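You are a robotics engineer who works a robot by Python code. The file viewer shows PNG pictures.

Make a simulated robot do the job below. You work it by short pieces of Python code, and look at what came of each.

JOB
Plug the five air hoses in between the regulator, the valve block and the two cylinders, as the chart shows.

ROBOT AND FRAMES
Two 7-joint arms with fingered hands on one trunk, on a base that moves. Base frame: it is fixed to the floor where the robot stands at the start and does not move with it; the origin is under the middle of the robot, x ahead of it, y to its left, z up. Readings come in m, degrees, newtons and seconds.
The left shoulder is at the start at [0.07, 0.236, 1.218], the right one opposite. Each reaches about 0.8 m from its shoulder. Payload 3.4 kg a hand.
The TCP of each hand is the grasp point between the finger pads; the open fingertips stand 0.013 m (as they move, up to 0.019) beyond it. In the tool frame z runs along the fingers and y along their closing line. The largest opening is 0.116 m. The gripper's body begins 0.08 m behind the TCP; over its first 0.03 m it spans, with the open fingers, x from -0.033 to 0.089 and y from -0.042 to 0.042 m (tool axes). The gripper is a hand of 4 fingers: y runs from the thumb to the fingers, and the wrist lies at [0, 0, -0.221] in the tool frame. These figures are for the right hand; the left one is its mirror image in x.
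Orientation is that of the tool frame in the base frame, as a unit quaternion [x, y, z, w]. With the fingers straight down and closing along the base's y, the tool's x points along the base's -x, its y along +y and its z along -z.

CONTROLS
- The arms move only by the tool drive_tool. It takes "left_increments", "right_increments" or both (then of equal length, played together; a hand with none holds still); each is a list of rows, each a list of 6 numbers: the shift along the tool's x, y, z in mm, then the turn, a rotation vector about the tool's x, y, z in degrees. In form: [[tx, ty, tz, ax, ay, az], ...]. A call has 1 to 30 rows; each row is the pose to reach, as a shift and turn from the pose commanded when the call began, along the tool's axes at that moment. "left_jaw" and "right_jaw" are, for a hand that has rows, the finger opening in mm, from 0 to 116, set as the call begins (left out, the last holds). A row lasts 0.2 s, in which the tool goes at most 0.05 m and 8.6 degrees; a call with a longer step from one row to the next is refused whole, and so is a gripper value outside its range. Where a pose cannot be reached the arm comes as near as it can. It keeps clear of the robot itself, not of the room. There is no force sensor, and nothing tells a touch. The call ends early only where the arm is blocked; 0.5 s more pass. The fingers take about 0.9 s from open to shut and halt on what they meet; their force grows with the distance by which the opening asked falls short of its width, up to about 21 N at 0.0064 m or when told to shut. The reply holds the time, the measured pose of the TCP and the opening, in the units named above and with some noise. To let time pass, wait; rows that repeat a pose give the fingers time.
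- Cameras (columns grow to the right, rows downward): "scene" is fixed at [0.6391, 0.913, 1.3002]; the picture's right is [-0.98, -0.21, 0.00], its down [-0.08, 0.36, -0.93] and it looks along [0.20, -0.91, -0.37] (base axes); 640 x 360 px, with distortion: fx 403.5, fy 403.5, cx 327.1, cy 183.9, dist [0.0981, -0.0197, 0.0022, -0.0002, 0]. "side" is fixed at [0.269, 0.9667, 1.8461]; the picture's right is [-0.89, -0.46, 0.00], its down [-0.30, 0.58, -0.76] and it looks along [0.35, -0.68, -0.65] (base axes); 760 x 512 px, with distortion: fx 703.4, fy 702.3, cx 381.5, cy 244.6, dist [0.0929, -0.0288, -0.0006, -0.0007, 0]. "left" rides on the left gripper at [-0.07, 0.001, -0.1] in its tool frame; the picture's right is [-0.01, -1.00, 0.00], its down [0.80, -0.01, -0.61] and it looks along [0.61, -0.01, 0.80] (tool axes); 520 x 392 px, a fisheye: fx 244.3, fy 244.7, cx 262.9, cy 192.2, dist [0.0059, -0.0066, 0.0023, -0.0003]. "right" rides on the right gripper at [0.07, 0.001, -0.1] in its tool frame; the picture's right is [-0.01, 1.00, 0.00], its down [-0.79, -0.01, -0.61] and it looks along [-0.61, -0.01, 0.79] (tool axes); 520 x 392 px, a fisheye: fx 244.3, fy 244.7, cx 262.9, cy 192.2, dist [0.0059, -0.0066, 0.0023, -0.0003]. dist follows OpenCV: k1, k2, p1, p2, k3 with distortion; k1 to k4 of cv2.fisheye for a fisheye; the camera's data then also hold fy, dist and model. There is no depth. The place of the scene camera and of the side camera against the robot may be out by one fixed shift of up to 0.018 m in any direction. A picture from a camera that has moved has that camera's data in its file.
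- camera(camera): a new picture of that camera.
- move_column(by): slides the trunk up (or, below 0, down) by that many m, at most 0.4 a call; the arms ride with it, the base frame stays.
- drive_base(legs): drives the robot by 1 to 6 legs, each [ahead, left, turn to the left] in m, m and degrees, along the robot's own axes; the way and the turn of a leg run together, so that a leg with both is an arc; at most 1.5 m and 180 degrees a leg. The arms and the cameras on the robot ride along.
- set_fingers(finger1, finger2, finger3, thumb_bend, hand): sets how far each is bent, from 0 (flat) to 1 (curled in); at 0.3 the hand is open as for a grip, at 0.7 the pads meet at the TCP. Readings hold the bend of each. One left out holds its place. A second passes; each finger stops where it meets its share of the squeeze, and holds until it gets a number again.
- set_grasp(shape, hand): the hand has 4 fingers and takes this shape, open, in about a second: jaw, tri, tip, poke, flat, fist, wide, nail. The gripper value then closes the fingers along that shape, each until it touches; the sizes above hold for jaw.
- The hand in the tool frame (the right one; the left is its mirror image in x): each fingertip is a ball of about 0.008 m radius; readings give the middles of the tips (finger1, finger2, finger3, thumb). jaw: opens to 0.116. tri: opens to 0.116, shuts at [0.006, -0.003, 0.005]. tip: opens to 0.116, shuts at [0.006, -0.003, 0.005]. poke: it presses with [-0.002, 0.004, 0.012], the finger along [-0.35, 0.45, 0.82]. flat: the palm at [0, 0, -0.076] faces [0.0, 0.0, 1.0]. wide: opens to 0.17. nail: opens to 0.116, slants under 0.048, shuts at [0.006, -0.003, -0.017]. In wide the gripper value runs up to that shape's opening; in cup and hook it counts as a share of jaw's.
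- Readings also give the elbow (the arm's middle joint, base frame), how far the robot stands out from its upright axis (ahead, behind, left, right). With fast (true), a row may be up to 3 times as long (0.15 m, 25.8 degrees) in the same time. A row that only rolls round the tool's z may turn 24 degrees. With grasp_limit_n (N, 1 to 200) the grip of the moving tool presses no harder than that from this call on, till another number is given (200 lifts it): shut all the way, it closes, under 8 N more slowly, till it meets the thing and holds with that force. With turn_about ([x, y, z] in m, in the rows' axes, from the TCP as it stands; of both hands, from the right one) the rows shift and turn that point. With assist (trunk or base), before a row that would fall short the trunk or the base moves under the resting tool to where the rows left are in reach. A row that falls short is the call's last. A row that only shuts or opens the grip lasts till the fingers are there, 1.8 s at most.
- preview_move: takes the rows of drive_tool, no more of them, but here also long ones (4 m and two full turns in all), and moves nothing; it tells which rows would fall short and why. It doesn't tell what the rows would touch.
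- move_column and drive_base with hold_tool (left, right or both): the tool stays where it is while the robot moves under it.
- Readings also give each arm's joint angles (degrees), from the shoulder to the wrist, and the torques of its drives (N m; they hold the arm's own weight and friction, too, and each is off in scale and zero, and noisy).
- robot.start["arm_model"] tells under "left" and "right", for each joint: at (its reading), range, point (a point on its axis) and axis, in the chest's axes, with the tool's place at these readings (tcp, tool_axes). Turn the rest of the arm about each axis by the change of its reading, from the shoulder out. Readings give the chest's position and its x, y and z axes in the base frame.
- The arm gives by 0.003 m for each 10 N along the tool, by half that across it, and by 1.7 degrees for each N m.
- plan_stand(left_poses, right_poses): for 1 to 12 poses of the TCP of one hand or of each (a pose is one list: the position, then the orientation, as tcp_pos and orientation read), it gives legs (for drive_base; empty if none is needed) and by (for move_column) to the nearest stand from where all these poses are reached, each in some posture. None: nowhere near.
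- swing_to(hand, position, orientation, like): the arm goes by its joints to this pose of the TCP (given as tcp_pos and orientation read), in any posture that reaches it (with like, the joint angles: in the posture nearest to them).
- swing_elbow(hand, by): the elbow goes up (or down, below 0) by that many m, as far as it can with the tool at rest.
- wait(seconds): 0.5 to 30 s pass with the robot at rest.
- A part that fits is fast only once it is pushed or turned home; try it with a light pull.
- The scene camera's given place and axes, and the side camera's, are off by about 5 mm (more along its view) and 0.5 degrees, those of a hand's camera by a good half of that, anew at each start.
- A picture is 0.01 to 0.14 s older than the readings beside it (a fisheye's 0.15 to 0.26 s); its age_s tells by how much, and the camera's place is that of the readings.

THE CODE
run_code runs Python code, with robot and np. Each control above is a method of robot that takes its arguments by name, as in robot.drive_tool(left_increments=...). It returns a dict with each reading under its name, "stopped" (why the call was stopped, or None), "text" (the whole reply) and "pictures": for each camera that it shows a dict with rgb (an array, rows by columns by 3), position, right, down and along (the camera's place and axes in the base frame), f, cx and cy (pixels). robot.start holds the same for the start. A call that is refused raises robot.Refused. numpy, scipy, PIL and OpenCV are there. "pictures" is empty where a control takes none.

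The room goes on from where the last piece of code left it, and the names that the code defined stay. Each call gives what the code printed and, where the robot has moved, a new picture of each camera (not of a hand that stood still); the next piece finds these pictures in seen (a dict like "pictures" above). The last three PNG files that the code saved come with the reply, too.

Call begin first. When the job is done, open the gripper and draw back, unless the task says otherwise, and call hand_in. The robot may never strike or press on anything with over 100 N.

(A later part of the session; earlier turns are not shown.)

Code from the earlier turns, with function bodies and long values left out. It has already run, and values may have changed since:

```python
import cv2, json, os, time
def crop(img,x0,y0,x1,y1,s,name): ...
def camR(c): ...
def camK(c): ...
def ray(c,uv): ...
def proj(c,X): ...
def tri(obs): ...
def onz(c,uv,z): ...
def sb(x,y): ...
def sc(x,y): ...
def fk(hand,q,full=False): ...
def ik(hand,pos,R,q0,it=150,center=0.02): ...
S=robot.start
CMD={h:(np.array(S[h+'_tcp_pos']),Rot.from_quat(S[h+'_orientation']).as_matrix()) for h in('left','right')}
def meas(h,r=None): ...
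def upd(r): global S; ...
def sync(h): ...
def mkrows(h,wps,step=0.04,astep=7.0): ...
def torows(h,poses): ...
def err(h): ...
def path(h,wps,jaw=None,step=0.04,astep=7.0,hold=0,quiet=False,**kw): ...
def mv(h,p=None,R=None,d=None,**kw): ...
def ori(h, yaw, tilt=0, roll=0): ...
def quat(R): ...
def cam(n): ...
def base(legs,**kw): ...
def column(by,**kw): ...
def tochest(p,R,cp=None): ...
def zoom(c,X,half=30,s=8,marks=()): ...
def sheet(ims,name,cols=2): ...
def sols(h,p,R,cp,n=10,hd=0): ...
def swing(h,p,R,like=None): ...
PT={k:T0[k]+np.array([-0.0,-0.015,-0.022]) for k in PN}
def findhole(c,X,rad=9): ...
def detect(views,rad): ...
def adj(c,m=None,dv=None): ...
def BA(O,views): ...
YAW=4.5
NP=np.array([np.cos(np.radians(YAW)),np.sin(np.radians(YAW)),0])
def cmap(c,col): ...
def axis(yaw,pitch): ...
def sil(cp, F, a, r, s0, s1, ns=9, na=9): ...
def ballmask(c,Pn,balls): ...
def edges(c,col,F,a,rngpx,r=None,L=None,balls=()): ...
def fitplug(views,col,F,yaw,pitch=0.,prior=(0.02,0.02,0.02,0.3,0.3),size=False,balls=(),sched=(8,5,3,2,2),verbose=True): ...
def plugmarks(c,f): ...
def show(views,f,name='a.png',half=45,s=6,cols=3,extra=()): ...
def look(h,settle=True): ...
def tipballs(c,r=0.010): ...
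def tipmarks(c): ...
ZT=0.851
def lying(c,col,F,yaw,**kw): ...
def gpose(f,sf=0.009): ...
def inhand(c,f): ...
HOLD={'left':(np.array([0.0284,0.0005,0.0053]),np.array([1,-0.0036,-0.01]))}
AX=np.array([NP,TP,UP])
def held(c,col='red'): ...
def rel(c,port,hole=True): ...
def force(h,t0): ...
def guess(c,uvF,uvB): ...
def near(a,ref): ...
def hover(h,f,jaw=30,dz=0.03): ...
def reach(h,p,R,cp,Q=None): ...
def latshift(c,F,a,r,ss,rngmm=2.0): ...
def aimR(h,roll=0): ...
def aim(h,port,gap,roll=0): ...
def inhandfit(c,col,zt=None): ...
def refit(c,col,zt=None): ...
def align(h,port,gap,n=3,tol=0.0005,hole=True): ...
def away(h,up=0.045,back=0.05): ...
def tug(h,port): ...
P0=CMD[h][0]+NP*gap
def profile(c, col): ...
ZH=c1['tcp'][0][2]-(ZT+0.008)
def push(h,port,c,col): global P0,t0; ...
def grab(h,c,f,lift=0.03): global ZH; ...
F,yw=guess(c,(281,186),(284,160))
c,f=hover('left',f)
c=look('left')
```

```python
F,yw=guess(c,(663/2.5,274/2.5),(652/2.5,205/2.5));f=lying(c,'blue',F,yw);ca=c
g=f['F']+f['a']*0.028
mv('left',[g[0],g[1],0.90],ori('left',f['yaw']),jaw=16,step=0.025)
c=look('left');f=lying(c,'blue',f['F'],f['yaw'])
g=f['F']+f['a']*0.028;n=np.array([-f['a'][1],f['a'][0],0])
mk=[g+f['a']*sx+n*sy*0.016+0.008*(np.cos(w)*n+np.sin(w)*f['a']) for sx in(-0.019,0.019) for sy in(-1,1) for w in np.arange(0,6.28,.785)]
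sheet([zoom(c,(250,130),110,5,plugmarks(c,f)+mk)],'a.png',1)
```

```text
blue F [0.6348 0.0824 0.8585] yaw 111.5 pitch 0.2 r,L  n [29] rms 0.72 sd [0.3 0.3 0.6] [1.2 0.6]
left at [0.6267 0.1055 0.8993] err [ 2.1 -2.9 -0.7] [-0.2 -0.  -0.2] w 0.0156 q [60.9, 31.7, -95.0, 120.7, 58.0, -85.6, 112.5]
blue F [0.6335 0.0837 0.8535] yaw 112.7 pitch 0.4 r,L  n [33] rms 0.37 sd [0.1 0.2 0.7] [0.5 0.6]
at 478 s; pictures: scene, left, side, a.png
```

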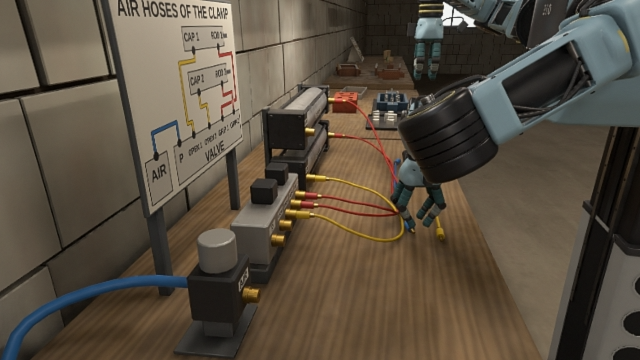

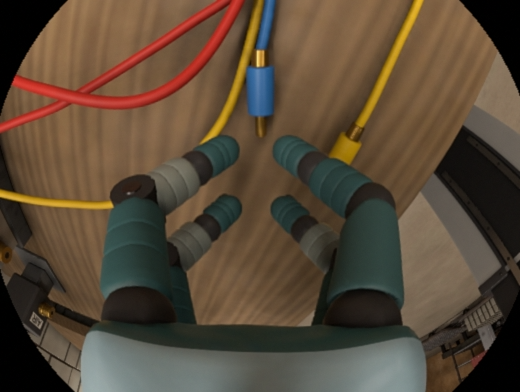

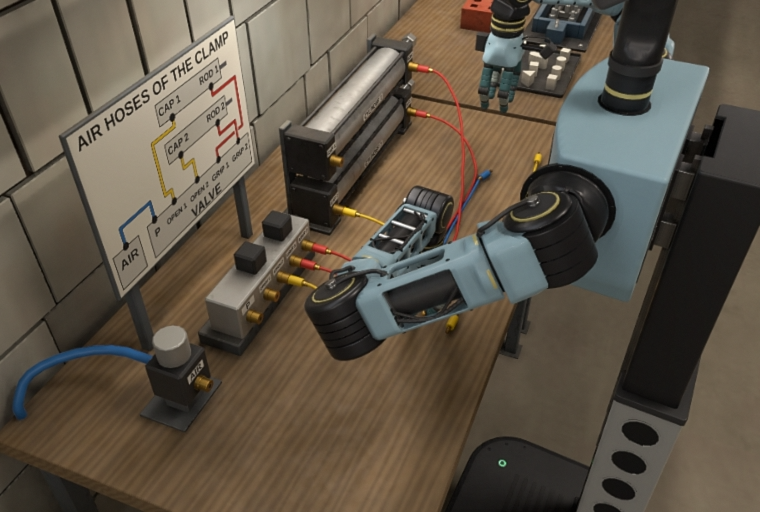

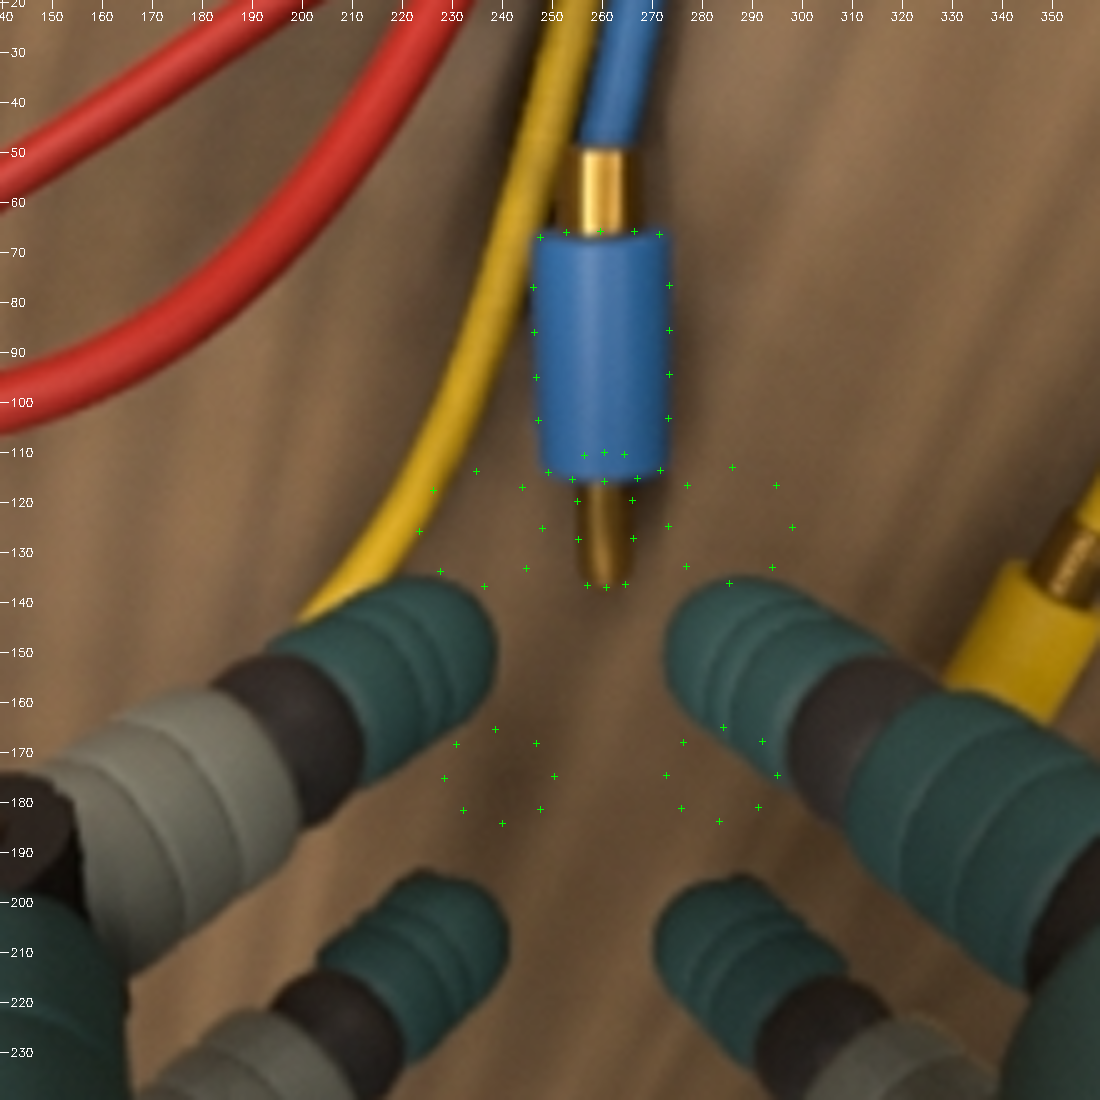

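```python
def lying(c,col,F,yaw,**kw):
    F=np.array(F,float);F[2]=ZT+0.0078
    return fitplug([c],col,F,yaw,0,prior=(0.02,0.02,1e-6,0.3,1e-5),**kw)
f=lying(c,'blue',f['F'],f['yaw']);g=f['F']+f['a']*0.029
e=g-c['tcp'][0];t=CMD['left'][0]+e
mv('left',[t[0],t[1],0.8642],step=0.008)
c0=look('left')
mv('left',jaw=0,hold=4,grasp_limit_n=10);c1=look('left')
mv('left',d=f['a']*0.03+[0,0,0.003],step=0.008)
mv('left',d=[-0.005,0.05,0.004],R=ori('left',100),step=0.012)
sheet([zoom(k,(255,140),60,6) for k in(c0,c1,look('left'))],'a.png',3)
```

```text
blue F [0.6341 0.0821 0.8588] yaw 112.6 pitch 0.0 r,L  n [32] rms 0.96 sd [0.2 0.1 0. ] [0.9 0. ]
left at [0.6216 0.1103 0.8641] err [ 0.7 -1.3 -0.1] [-0.1 -0.1 -0.2] w 0.0156 q [57.5, 31.7, -97.7, 117.2, 53.5, -81.8, 111.3]
left at [0.6215 0.1104 0.8644] err [ 0.6 -1.2  0.2] [-0.1 -0.2 -0.2] w 0.0001 q [57.5, 31.7, -97.7, 117.2, 53.5, -81.8, 111.3]
left at [0.6111 0.139  0.868 ] err [ 1.7 -0.3  0.8] [-0.1 -0.2 -0.2] w 0.0004 q [57.1, 38.1, -98.4, 122.8, 52.0, -81.2, 110.9]
left at [0.6042 0.1885 0.8708] err [-0.2 -0.8 -0.4] [ 0.2 -0.1  0.1] w 0.0004 q [60.2, 49.1, -102.0, 128.8, 52.1, -77.1, 96.3]
at 486 s; pictures: scene, left, side
```

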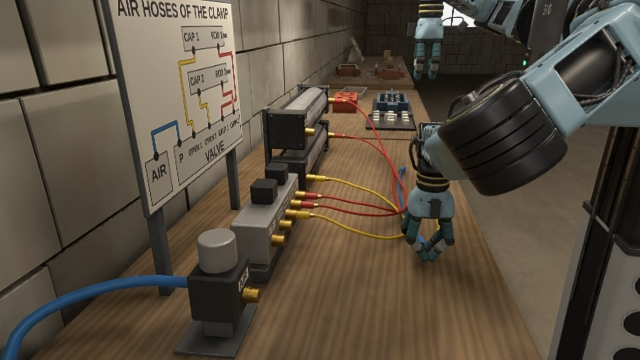

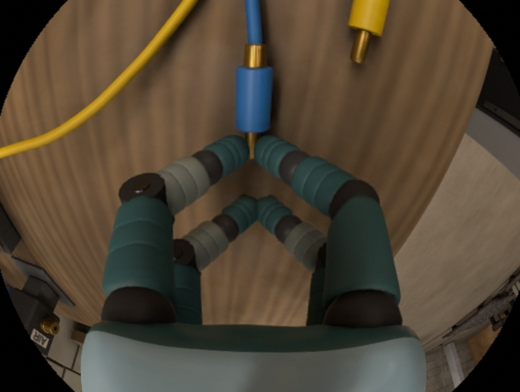

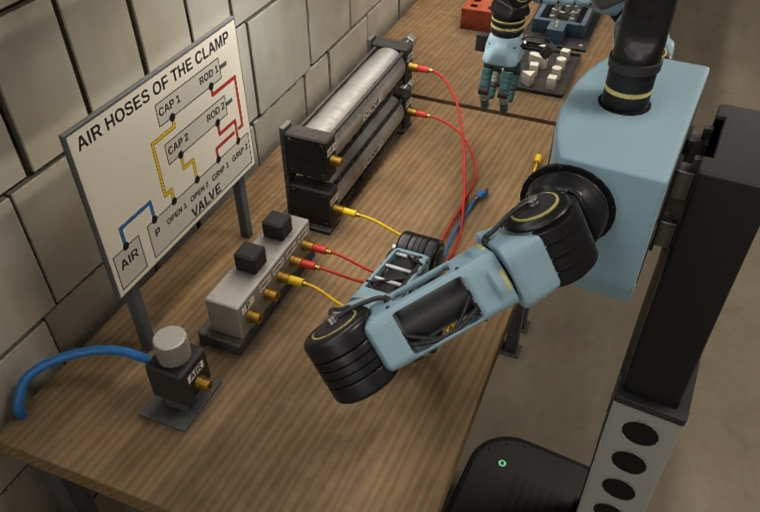

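```python
mv('right',[0.66,-0.12,1.08],ori('right',YAW),jaw=116,quiet=True)
ims=[];t0=np.array(S['left_joint torques'])
for y in(0.28,0.37,0.45):
    mv('left',[0.605,y,0.872],ori('left',92),step=0.012)
    ims.append(look('right',False)['rgb']);c=look('left',False);ims.append(c['rgb'])
    if cmap(c,'blue')[75:125,245:265].mean()<0.4:print('lost');break
sheet(ims,'a.png',2)
```

```text
left at [0.6051 0.2785 0.8718] err [ 0.1 -1.5 -0.2] [ 0.   0.  -0.1] w 0.0004 q [61.9, 69.7, -103.1, 133.5, 53.8, -69.7, 73.4]
left at [0.6054 0.3694 0.872 ] err [ 0.4 -0.6  0. ] [-0.  -0.  -0.1] w 0.0004 q [61.2, 86.4, -102.1, 131.0, 59.0, -61.6, 54.7]
left at [0.607  0.4494 0.8729] err [ 2.  -0.6  0.9] [-0.2 -0.  -0.1] w 0.0004 q [60.1, 96.0, -100.1, 123.7, 67.9, -55.7, 36.0]
at 495 s; pictures: scene, right, left, side, a.png
```

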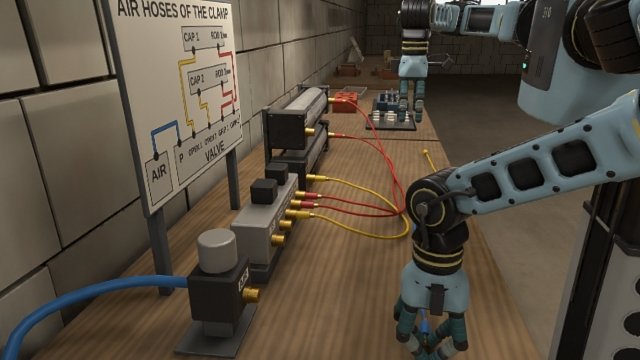

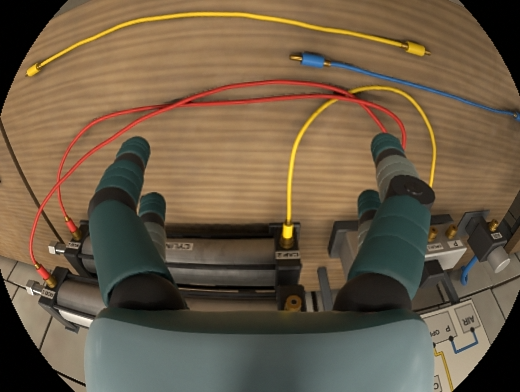

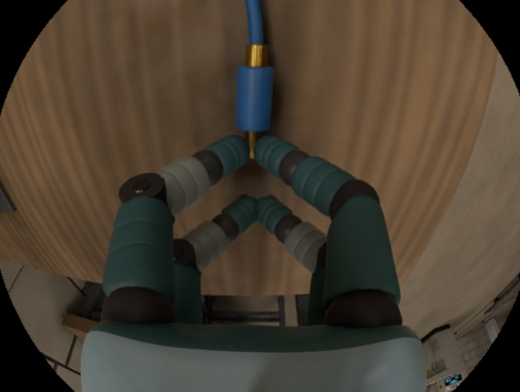

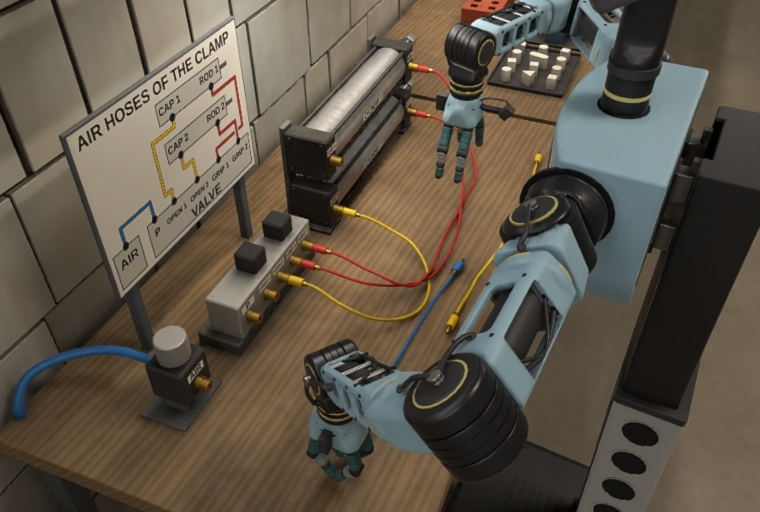

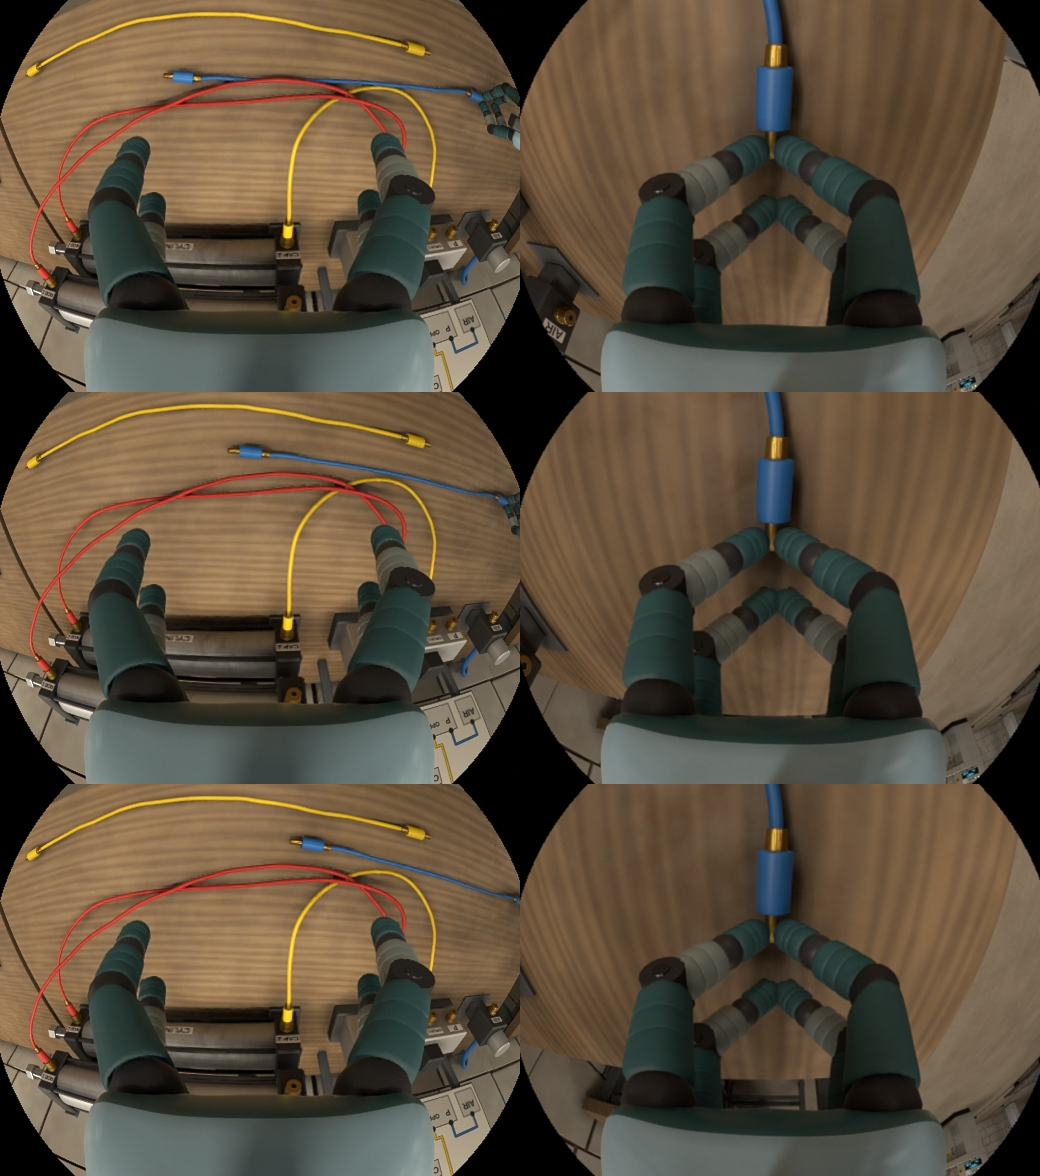

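```python
mv('left',[0.615,0.46,0.8645],step=0.005,quiet=True)
mv('left',jaw=26,hold=4,quiet=True);mv('left',d=[0,0,0.035],step=0.012,quiet=True)
mv('left',d=[0,-0.05,0.0],jaw=30,quiet=True)
c=look('left');m_=cmap(c,'blue')>0.6;k=cv2.morphologyEx(m_.astype(np.uint8),cv2.MORPH_OPEN,np.ones((15,15)));ys,xs=np.nonzero(k);print(xs.mean(),ys.min(),ys.max())
F,yw=guess(c,(xs[ys>ys.max()-6].mean(),ys.max()-4),(xs[ys<ys.min()+6].mean(),ys.min()+4));f=lying(c,'blue',F,yw)
c,f=hover('left',f)
```

```text
264.313679245283 141 178
blue F [0.6117 0.4283 0.8588] yaw 88.8 pitch 0.0 r,L  n [30] rms 0.83 sd [0.2 0.2 0. ] [0.8 0. ]
blue F [0.6118 0.428  0.8588] yaw 89.1 pitch 0.0 r,L  n [29] rms 0.83 sd [0.2 0.2 0. ] [0.8 0. ]
blue F [0.6105 0.4274 0.8588] yaw 89.8 pitch 0.0 r,L  n [28] rms 0.79 sd [0.2 0.2 0. ] [0.8 0. ]
left to go [  0.3  -1.  -28.8] [59.8, 93.1, -95.4, 131.3, 66.0, -62.8, 42.7]
at 503 s; pictures: scene, left, side, a.png
```

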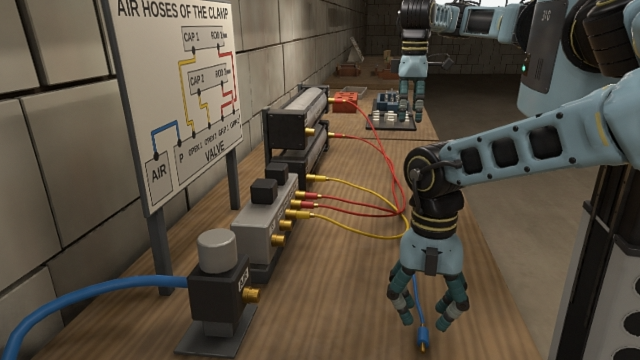

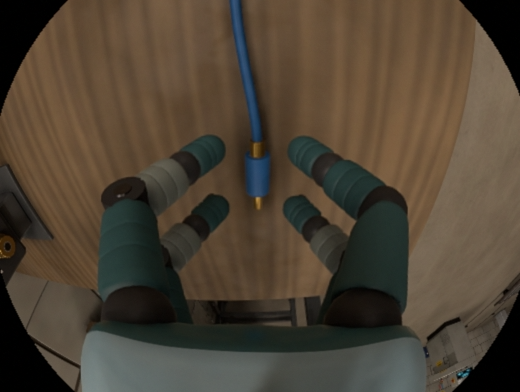

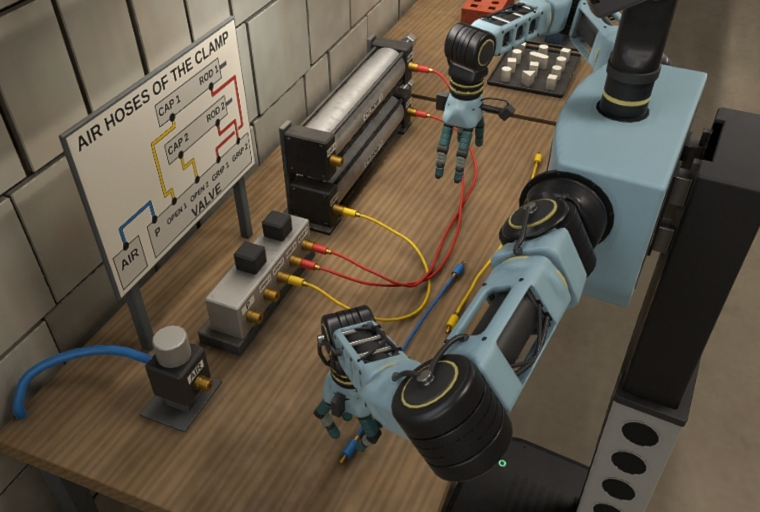

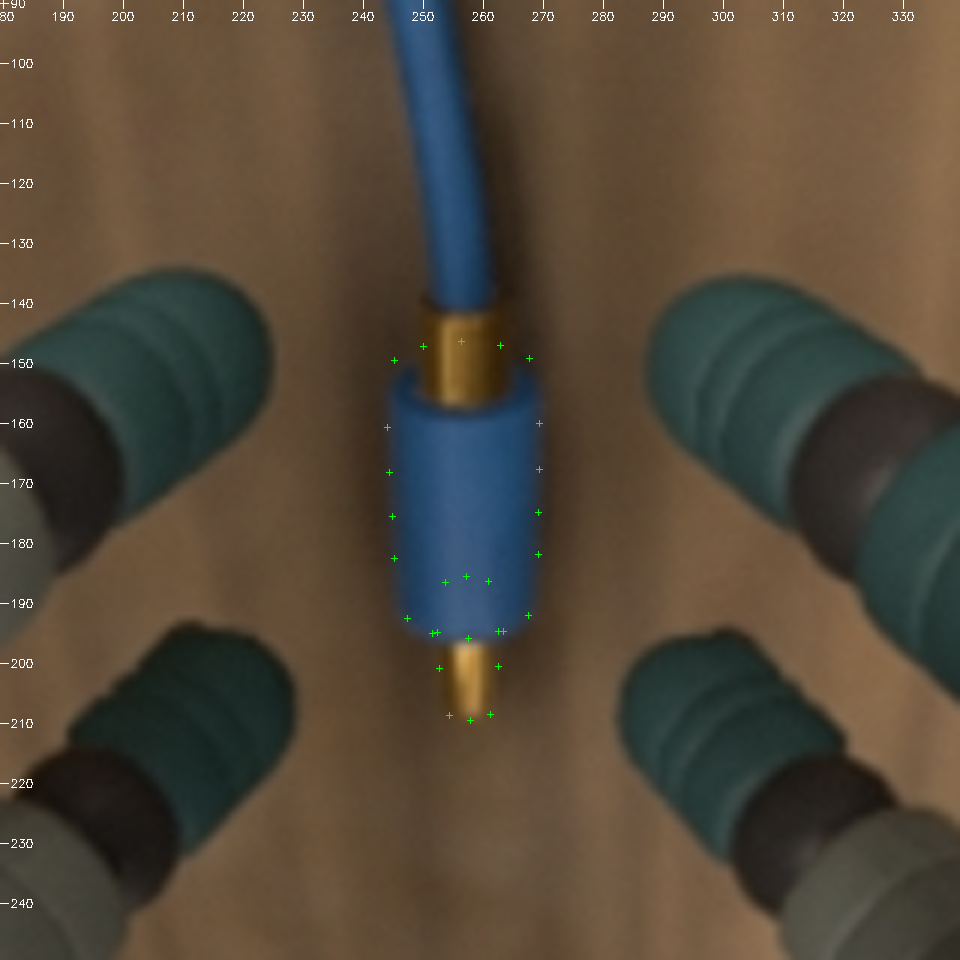

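```python
def cmap(c,col):
    key='cm2_'+col
    if key not in c:
        f=c['rgb'].astype(np.float32);R,G,B=f[...,0],f[...,1],f[...,2];s=R+G+B+25
        c[key]={'red':np.clip(((R-G)/s-0.12)/0.20,0,1),'blue':np.clip(((B-G)/s+0.06)/0.18,0,1),'yellow':np.clip(((G-B)/s-0.13)/0.17,0,1)}[col]
    return c[key]
f=lying(c,'blue',f['F'],f['yaw'])
c=grab('left',c,f)
path('left',[([0.615,0.52,0.93],ori('left',88)),([0.63,0.60,1.02],ori('left',80))],step=0.02,astep=5)
s1=cam('scene')
p,R=aim('left','AIR',0.03)
path('left',[([0.72,0.55,1.0],ori('left',45)),(p+[-0.01,0.03,0.025],ori('left',10)),(p,R)],step=0.02,astep=5)
cb=look('left');fh=refit(cb,'blue',ZH);rel(cb,'AIR');print(profile(cb,'blue'))
sheet([zoom(cb,(260,220),60,7,plugmarks(cb,fh)+[PT['AIR']]),s1['rgb']],'b.png',2)
```

```text
blue F [0.6106 0.4283 0.8588] yaw 89.1 pitch -0.0 r,L  n [31] rms 0.42 sd [0.1 0.2 0. ] [0.5 0. ]
blue F [0.612  0.428  0.8588] yaw 89.1 pitch -0.0 r,L  n [31] rms 0.34 sd [0.1 0.1 0. ] [0.4 0. ]
last [ 0.1  0.  -4.9]
left at [0.6096 0.4012 0.8931] err [-0.4 -0.4  0.5] [-0.2  0.2 -0.3] w 0.0021 q [58.7, 93.2, -94.5, 131.3, 66.0, -62.7, 42.7]
[[-0.0191, 0.0103, 0.0046], [0.019, 0.013, 0.0054], [0.0189, -0.0123, 0.0052], [-0.0177, -0.0092, 0.0052]]
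blue F [ 0.0286 -0.0003 -0.0057] yaw -0.8 pitch 0.0 r,L  n [17] rms 0.82 sd [0.2 0.2 0. ] [0.7 0. ]
tip shift 1.00 mm (score 1.21) hold (array([0.0286, 0.0009, 0.0057]), array([ 0.9992,  0.0399, -0.0005]))
(227.9, 27.2) (227.9, 27.5)
left at [0.6302 0.5994 1.0198] err [ 0.2 -0.6 -0.2] [0.2 0.1 0.1] w 0.0021 q [70.1, 109.2, -80.6, 107.0, 93.2, -79.0, -11.9]
left at [0.7763 0.4405 0.9205] err [ 1.3 -1.4 -0.6] [-0.2 -0.3  0.2] w 0.0021 q [66.8, 71.1, -84.3, 95.9, 80.6, -74.2, -57.5]
blue F [ 0.0289 -0.0003 -0.0057] yaw -0.9 pitch -0.0 r,L  n [18] rms 0.77 sd [0.2 0.2 0. ] [0.6 0. ]
tip shift -0.60 mm (score 1.44) hold (array([ 0.0289, -0.0001,  0.0057]), array([ 1.    , -0.0007,  0.0003]))
tip-port (along,left,up) mm [-28.7   0.1  -0.1] yaw 2.5 pitch 0.4 hole off [0.1 0.3 0.1]
(228.1, 27.1)
at 520 s; pictures: scene, left, side, a.png, b.png
```

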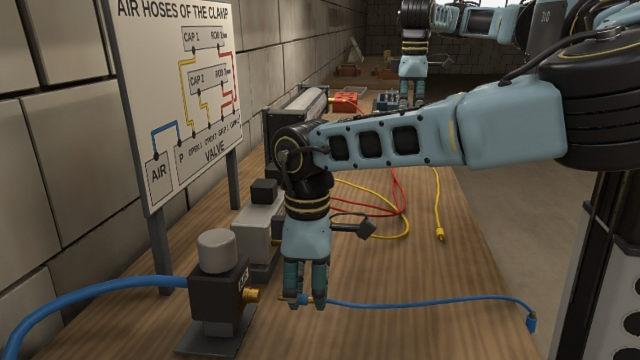

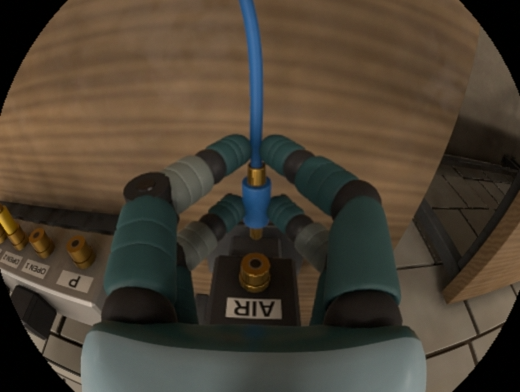

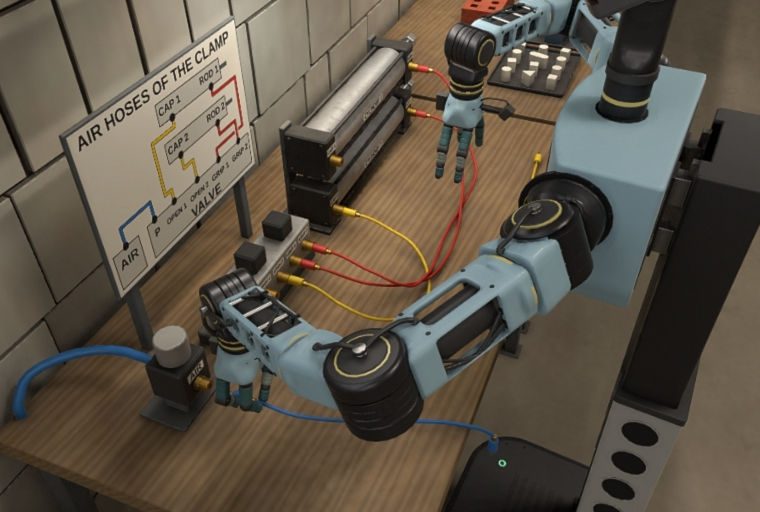

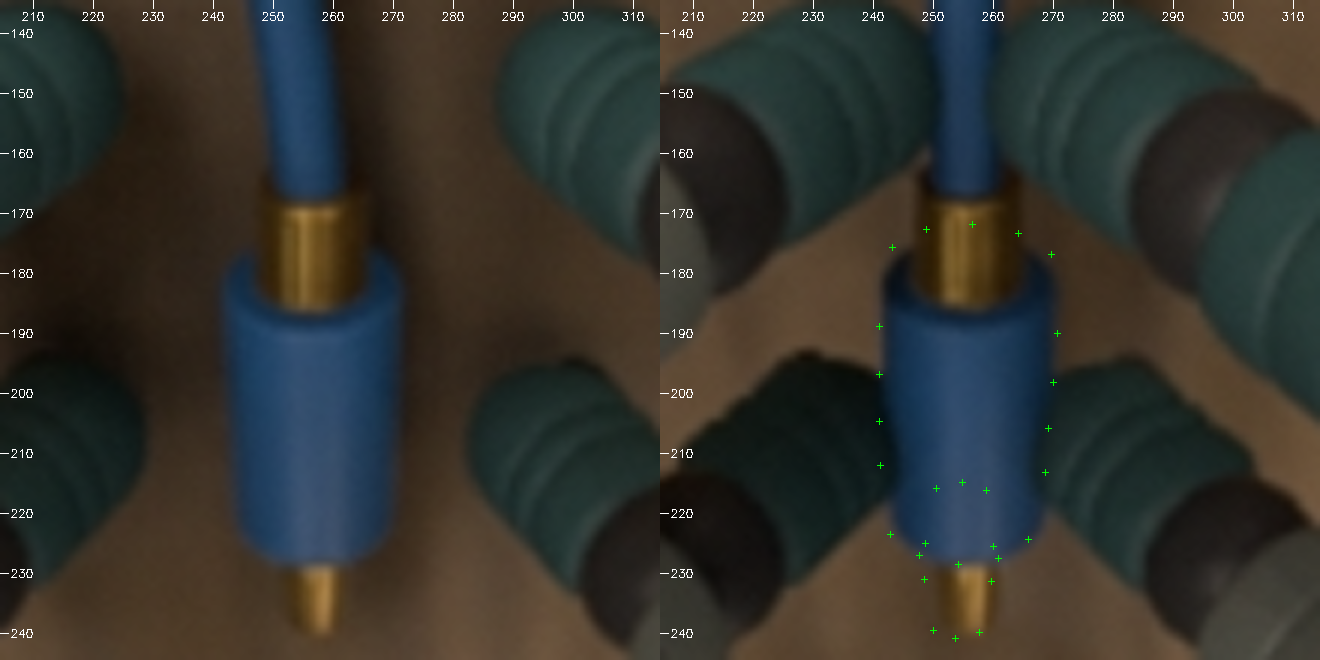

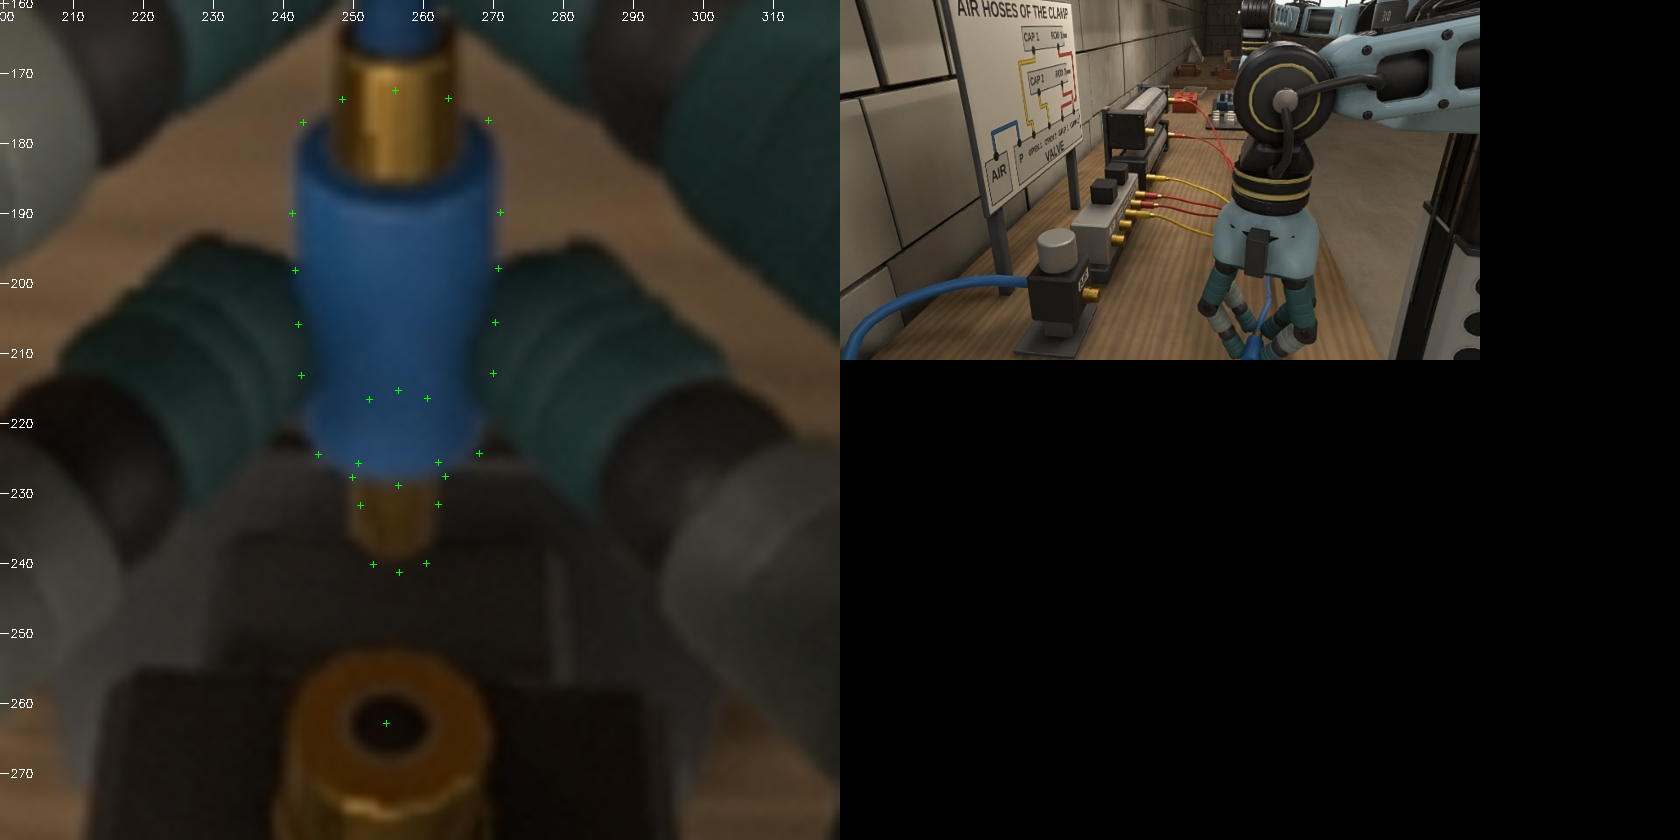

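```python
HOLD['left']=(np.array([0.0292,0.0003,0.0060]),np.array([1,0.012,0.014]))
mv('left',*aim('left','AIR',0.013),step=0.01)
c=align('left','AIR',0.012,3);print(profile(c,'blue'))
print(push('left','AIR',c,'blue'))
```

```text
left at [0.7918 0.4421 0.921 ] err [ 0.6 -1.2  0. ] [-0.2  0.1  0.2] w 0.0021 q [67.2, 68.5, -83.7, 92.0, 80.7, -74.5, -60.5]
tip-port (along,left,up) mm [-13.1  -1.6   0.2] yaw 0.2 pitch -0.1 hole off [-0.1  0.9 -0.1]
tip-port (along,left,up) mm [-10.9   0.1   0.2] yaw 0.1 pitch -0.1 hole off [ 0.3 -0.   0.4]
(227.6, 26.5)
tip-port (along,left,up) mm [-10.7   0.1   0.5] yaw 0.1 pitch -0.1 
tip-port (along,left,up) mm [ 0.8 -0.1  1.2] yaw 0.2 pitch -0.2 
   cmd 0.003 lag [-1.  -1.8  1. ] F [ 5.6 -0.4 -0.5] (226.9, 26.1)
tip-port (along,left,up) mm [0.8 0.5 1. ] yaw 0.1 pitch -0.5 
   cmd 0.008 lag [-6.  -1.1  1.1] F [15.6  0.4 -1.5] (226.3, 26.4)
trouble at the mouth
(False, 0.008, array([0.0008, 0.0005, 0.001 ]))
at 527 s; pictures: scene, left, side, a.png
```

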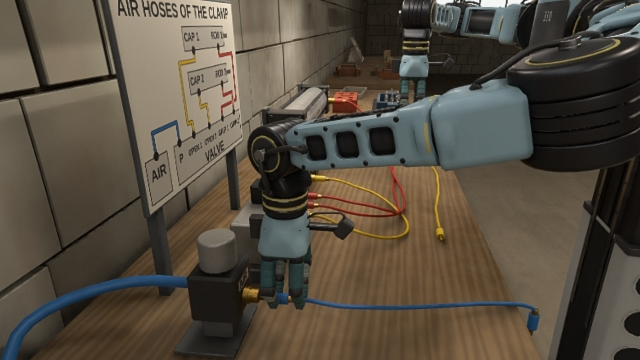

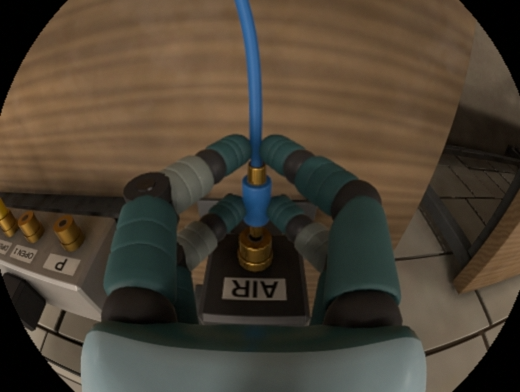

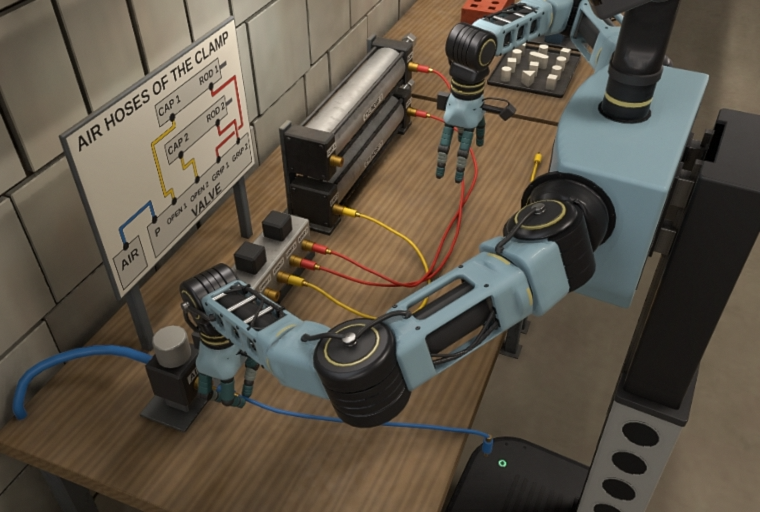

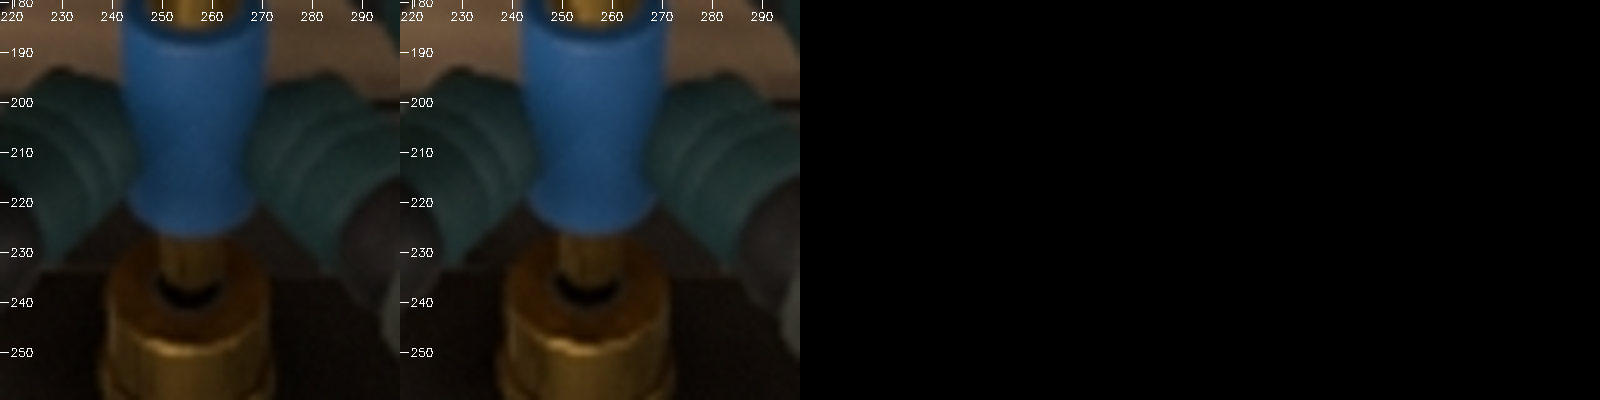

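```python
mv('left',P0-NP*0.006,step=0.003,quiet=True)
PT['AIR'][2]+=0.001
mv('left',d=[0,-0.0003,0.0017],quiet=True)
c=look('left');rel(c,'AIR',False);sheet([zoom(c,(256,225),35,10)],'b.png',1)
def push(h,port,c,col):
    global P0,t0
    gap=-rel(c,port,False)[0];P0=CMD[h][0]+NP*gap;ims=[];ok=False
    mv(h,P0-NP*0.003,step=0.004,quiet=True);t0=np.array(S[h+'_joint torques']);last=0;pf0=profile(c,col)
    for d in(0.002,0.0045,0.008,0.012,0.018,0.021,0.023,0.025,0.027):
        kw=dict(grasp_limit_n=200,jaw=0) if d==0.018 else {}
        if mv(h,P0+NP*d,step=0.002,quiet=True,**kw) is None:break
        c=look(h,False);e=rel(c,port,False);Fo=AX@force(h,t0);pf=profile(c,col)
        print('   cmd',d,'lag',np.round(AX@(c['tcp'][0]-CMD[h][0])*1000,1),'F',np.round(Fo,1),pf)
        ims.append(zoom(c,(258,220),40,5))
        if d<=0.008 and ((Fo[0]>7.5 and e[0]<0.003) or Fo[0]>11 or pf[1]<pf0[1]-4):print('trouble at the mouth');break
        if e[0]>0.015 and last>0.015 and Fo[0]>13 and d>=0.023:ok=True;break
        if Fo[0]>26:break
        last=e[0]
    sheet(ims,'a.png',4);return ok,d,e
print(push('left','AIR',c,'blue'))
```

```text
tip-port (along,left,up) mm [-6.4 -0.1  0.8] yaw 0.2 pitch -0.1 
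tip-port (along,left,up) mm [-6.4 -0.1  0.8] yaw 0.2 pitch -0.1 
tip-port (along,left,up) mm [ 2.6 -0.8  1.4] yaw 0.1 pitch -0.1 
   cmd 0.002 lag [ 1.4 -2.2  0.4] F [ 0.6  0.1 -0.6] (227.3, 26.4)
tip-port (along,left,up) mm [ 3.4 -0.3  1.4] yaw 0.2 pitch -0.0 
   cmd 0.0045 lag [-0.3 -1.7  0.3] F [ 2.  -0.2 -0.5] (227.4, 26.2)
tip-port (along,left,up) mm [ 4.5 -1.   1.6] yaw 0.1 pitch -0.1 
   cmd 0.008 lag [-2.7 -2.3  0.6] F [ 5.9  0.3 -0.9] (227.0, 26.5)
tip-port (along,left,up) mm [10.   0.1  1.8] yaw 0.0 pitch -0.2 
   cmd 0.012 lag [-1.2 -1.2  0.9] F [ 6.4  0.2 -2.4] (227.3, 26.3)
tip-port (along,left,up) mm [11.6 -0.4  2.1] yaw 0.2 pitch -0.3 
   cmd 0.018 lag [-5.6 -1.8  1.3] F [16.2  0.9 -1. ] (227.7, 25.2)
tip-port (along,left,up) mm [16.5 -0.5  2.2] yaw 0.1 pitch -0.4 
   cmd 0.021 lag [-3.7 -1.8  1.4] F [14.8  0.5 -1.3] (226.7, 25.3)
tip-port (along,left,up) mm [16.6 -0.4  2.1] yaw 0.1 pitch -0.3 
   cmd 0.023 lag [-5.6 -1.8  1.3] F [17.   0.7 -3.2] (226.6, 24.9)
(True, 0.023, array([ 0.0166, -0.0004,  0.0021]))
at 537 s; pictures: scene, left, side, b.png, a.png
```

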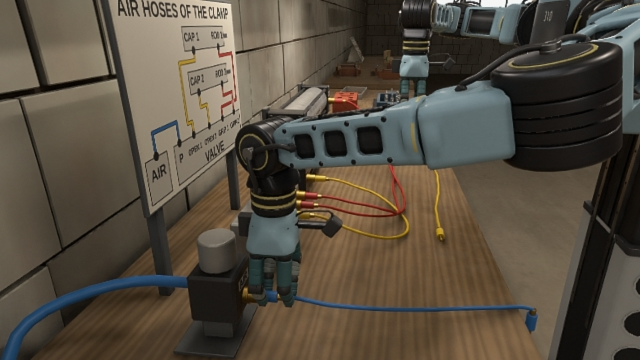

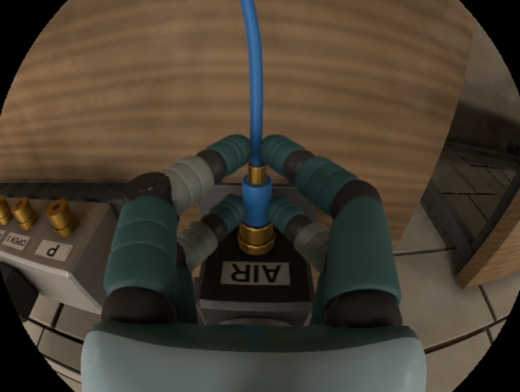

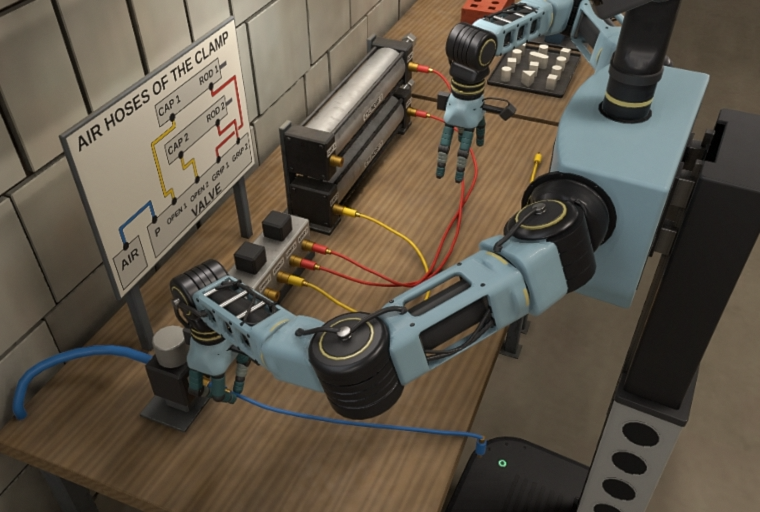

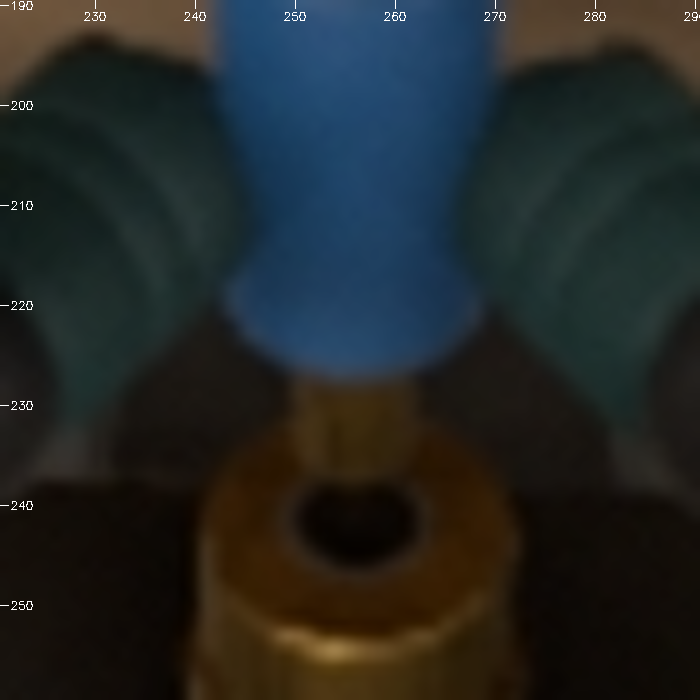

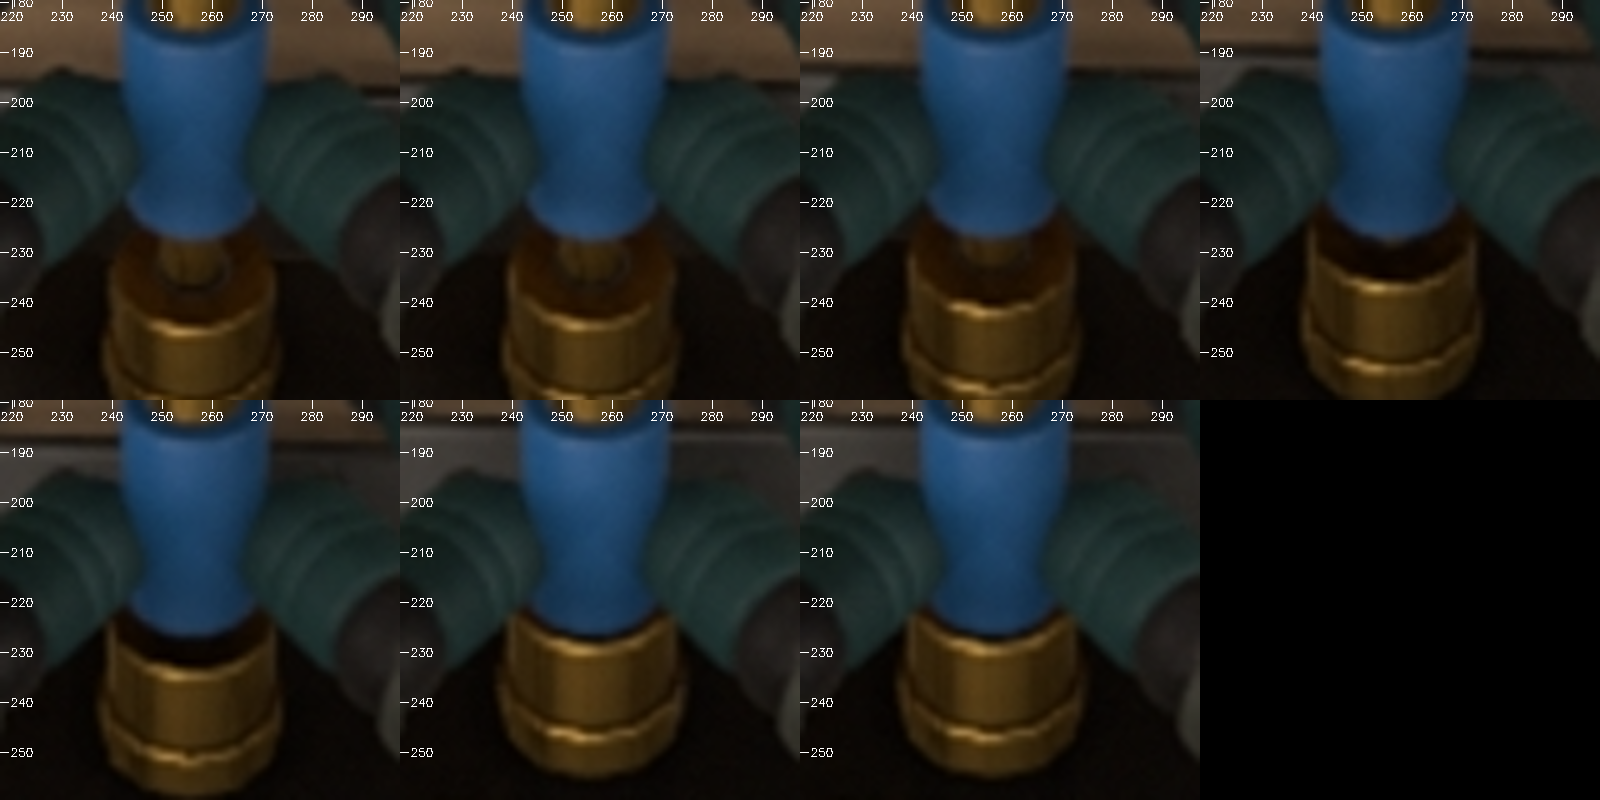

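```python
tug('left','AIR');away('left')
mv('left',[0.68,0.30,1.08],ori('left',40),quiet=True)
for cp in([0.31,-0.08,1.32],[0.28,-0.12,1.30],[0.27,-0.17,1.30],[0.33,0.03,1.28]):
    print(cp)
    for h,p,y in(('left',[0.575,0.08,0.864],95),('right',[0.60,-0.49,0.864],-85),('left',[0.84,0.226,0.922],YAW),('right',[0.862,-0.065,1.036],YAW)):
        print('   ',h,reach(h,p,ori(h,y),cp))
```

```text
tip-port (along,left,up) mm [16.5 -0.2  1.9] yaw 0.0 pitch -0.1 
   cmd 0 lag [-0.4 -1.5  0.9] F [3.4 2.  0.8]
tip-port (along,left,up) mm [15.5 -0.4  1.7] yaw 0.1 pitch 0.1 
   cmd -0.004 lag [ 2.6 -1.8  0.5] F [-6.  -0.   1.6]
tip-port (along,left,up) mm [15.8 -0.   1.5] yaw 0.1 pitch -0.1 
   cmd -0.0005 lag [-0.5 -1.4  0.6] F [3.4 1.1 0.4]
[0.31, -0.08, 1.32]
    left (array([ 30.,  53., -80., 125.,  39., -80.,  79.]), np.float64(0.0), 19)
    right (array([ 19.,  88., -65., 113.,  66., -49.,  28.]), np.float64(0.0), 31)
    left (array([ 61.,  46., -78.,  72.,  74., -76., -59.]), np.float64(0.0), 39)
    right (array([ 81.,  -2., -87.,  49.,  82., -86., -44.]), np.float64(0.0), 21)
[0.28, -0.12, 1.3]
    left (array([ 35.,  61., -77., 126.,  47., -77.,  72.]), np.float64(0.0), 18)
    right (array([ 26.,  83., -65., 115.,  65., -59.,  33.]), np.float64(0.0), 29)
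    left (array([ 65.,  43., -76.,  60.,  76., -78., -69.]), np.float64(0.0), 37)
    right (array([ 84., -23., -76.,   5.,  73., -86., -63.]), np.float64(44.7), 0)
[0.27, -0.17, 1.3]
    left (array([ 31.,  68., -72., 124.,  51., -72.,  64.]), np.float64(0.0), 20)
    right (array([ 30.,  76., -67., 117.,  60., -65.,  40.]), np.float64(0.0), 27)
    left (array([ 65.,  41., -73.,  48.,  76., -78., -80.]), np.float64(0.0), 37)
    right (array([ 84., -23., -79.,   5.,  75., -85., -59.]), np.float64(97.2), 0)
[0.33, 0.03, 1.28]
    left (array([ 49.,  31., -96., 124.,  46., -88., 101.]), np.float64(0.0), 20)
    right (array([ 23., 102., -71., 104.,  90., -42.,   0.]), np.float64(0.0), 40)
    left (array([ 70.,  40., -86.,  85.,  75., -80., -40.]), np.float64(0.0), 35)
    right (array([ 89.,  24., -92.,  77.,  90., -87., -41.]), np.float64(0.0), 28)
at 548 s; pictures: scene, left, side, b.png
```

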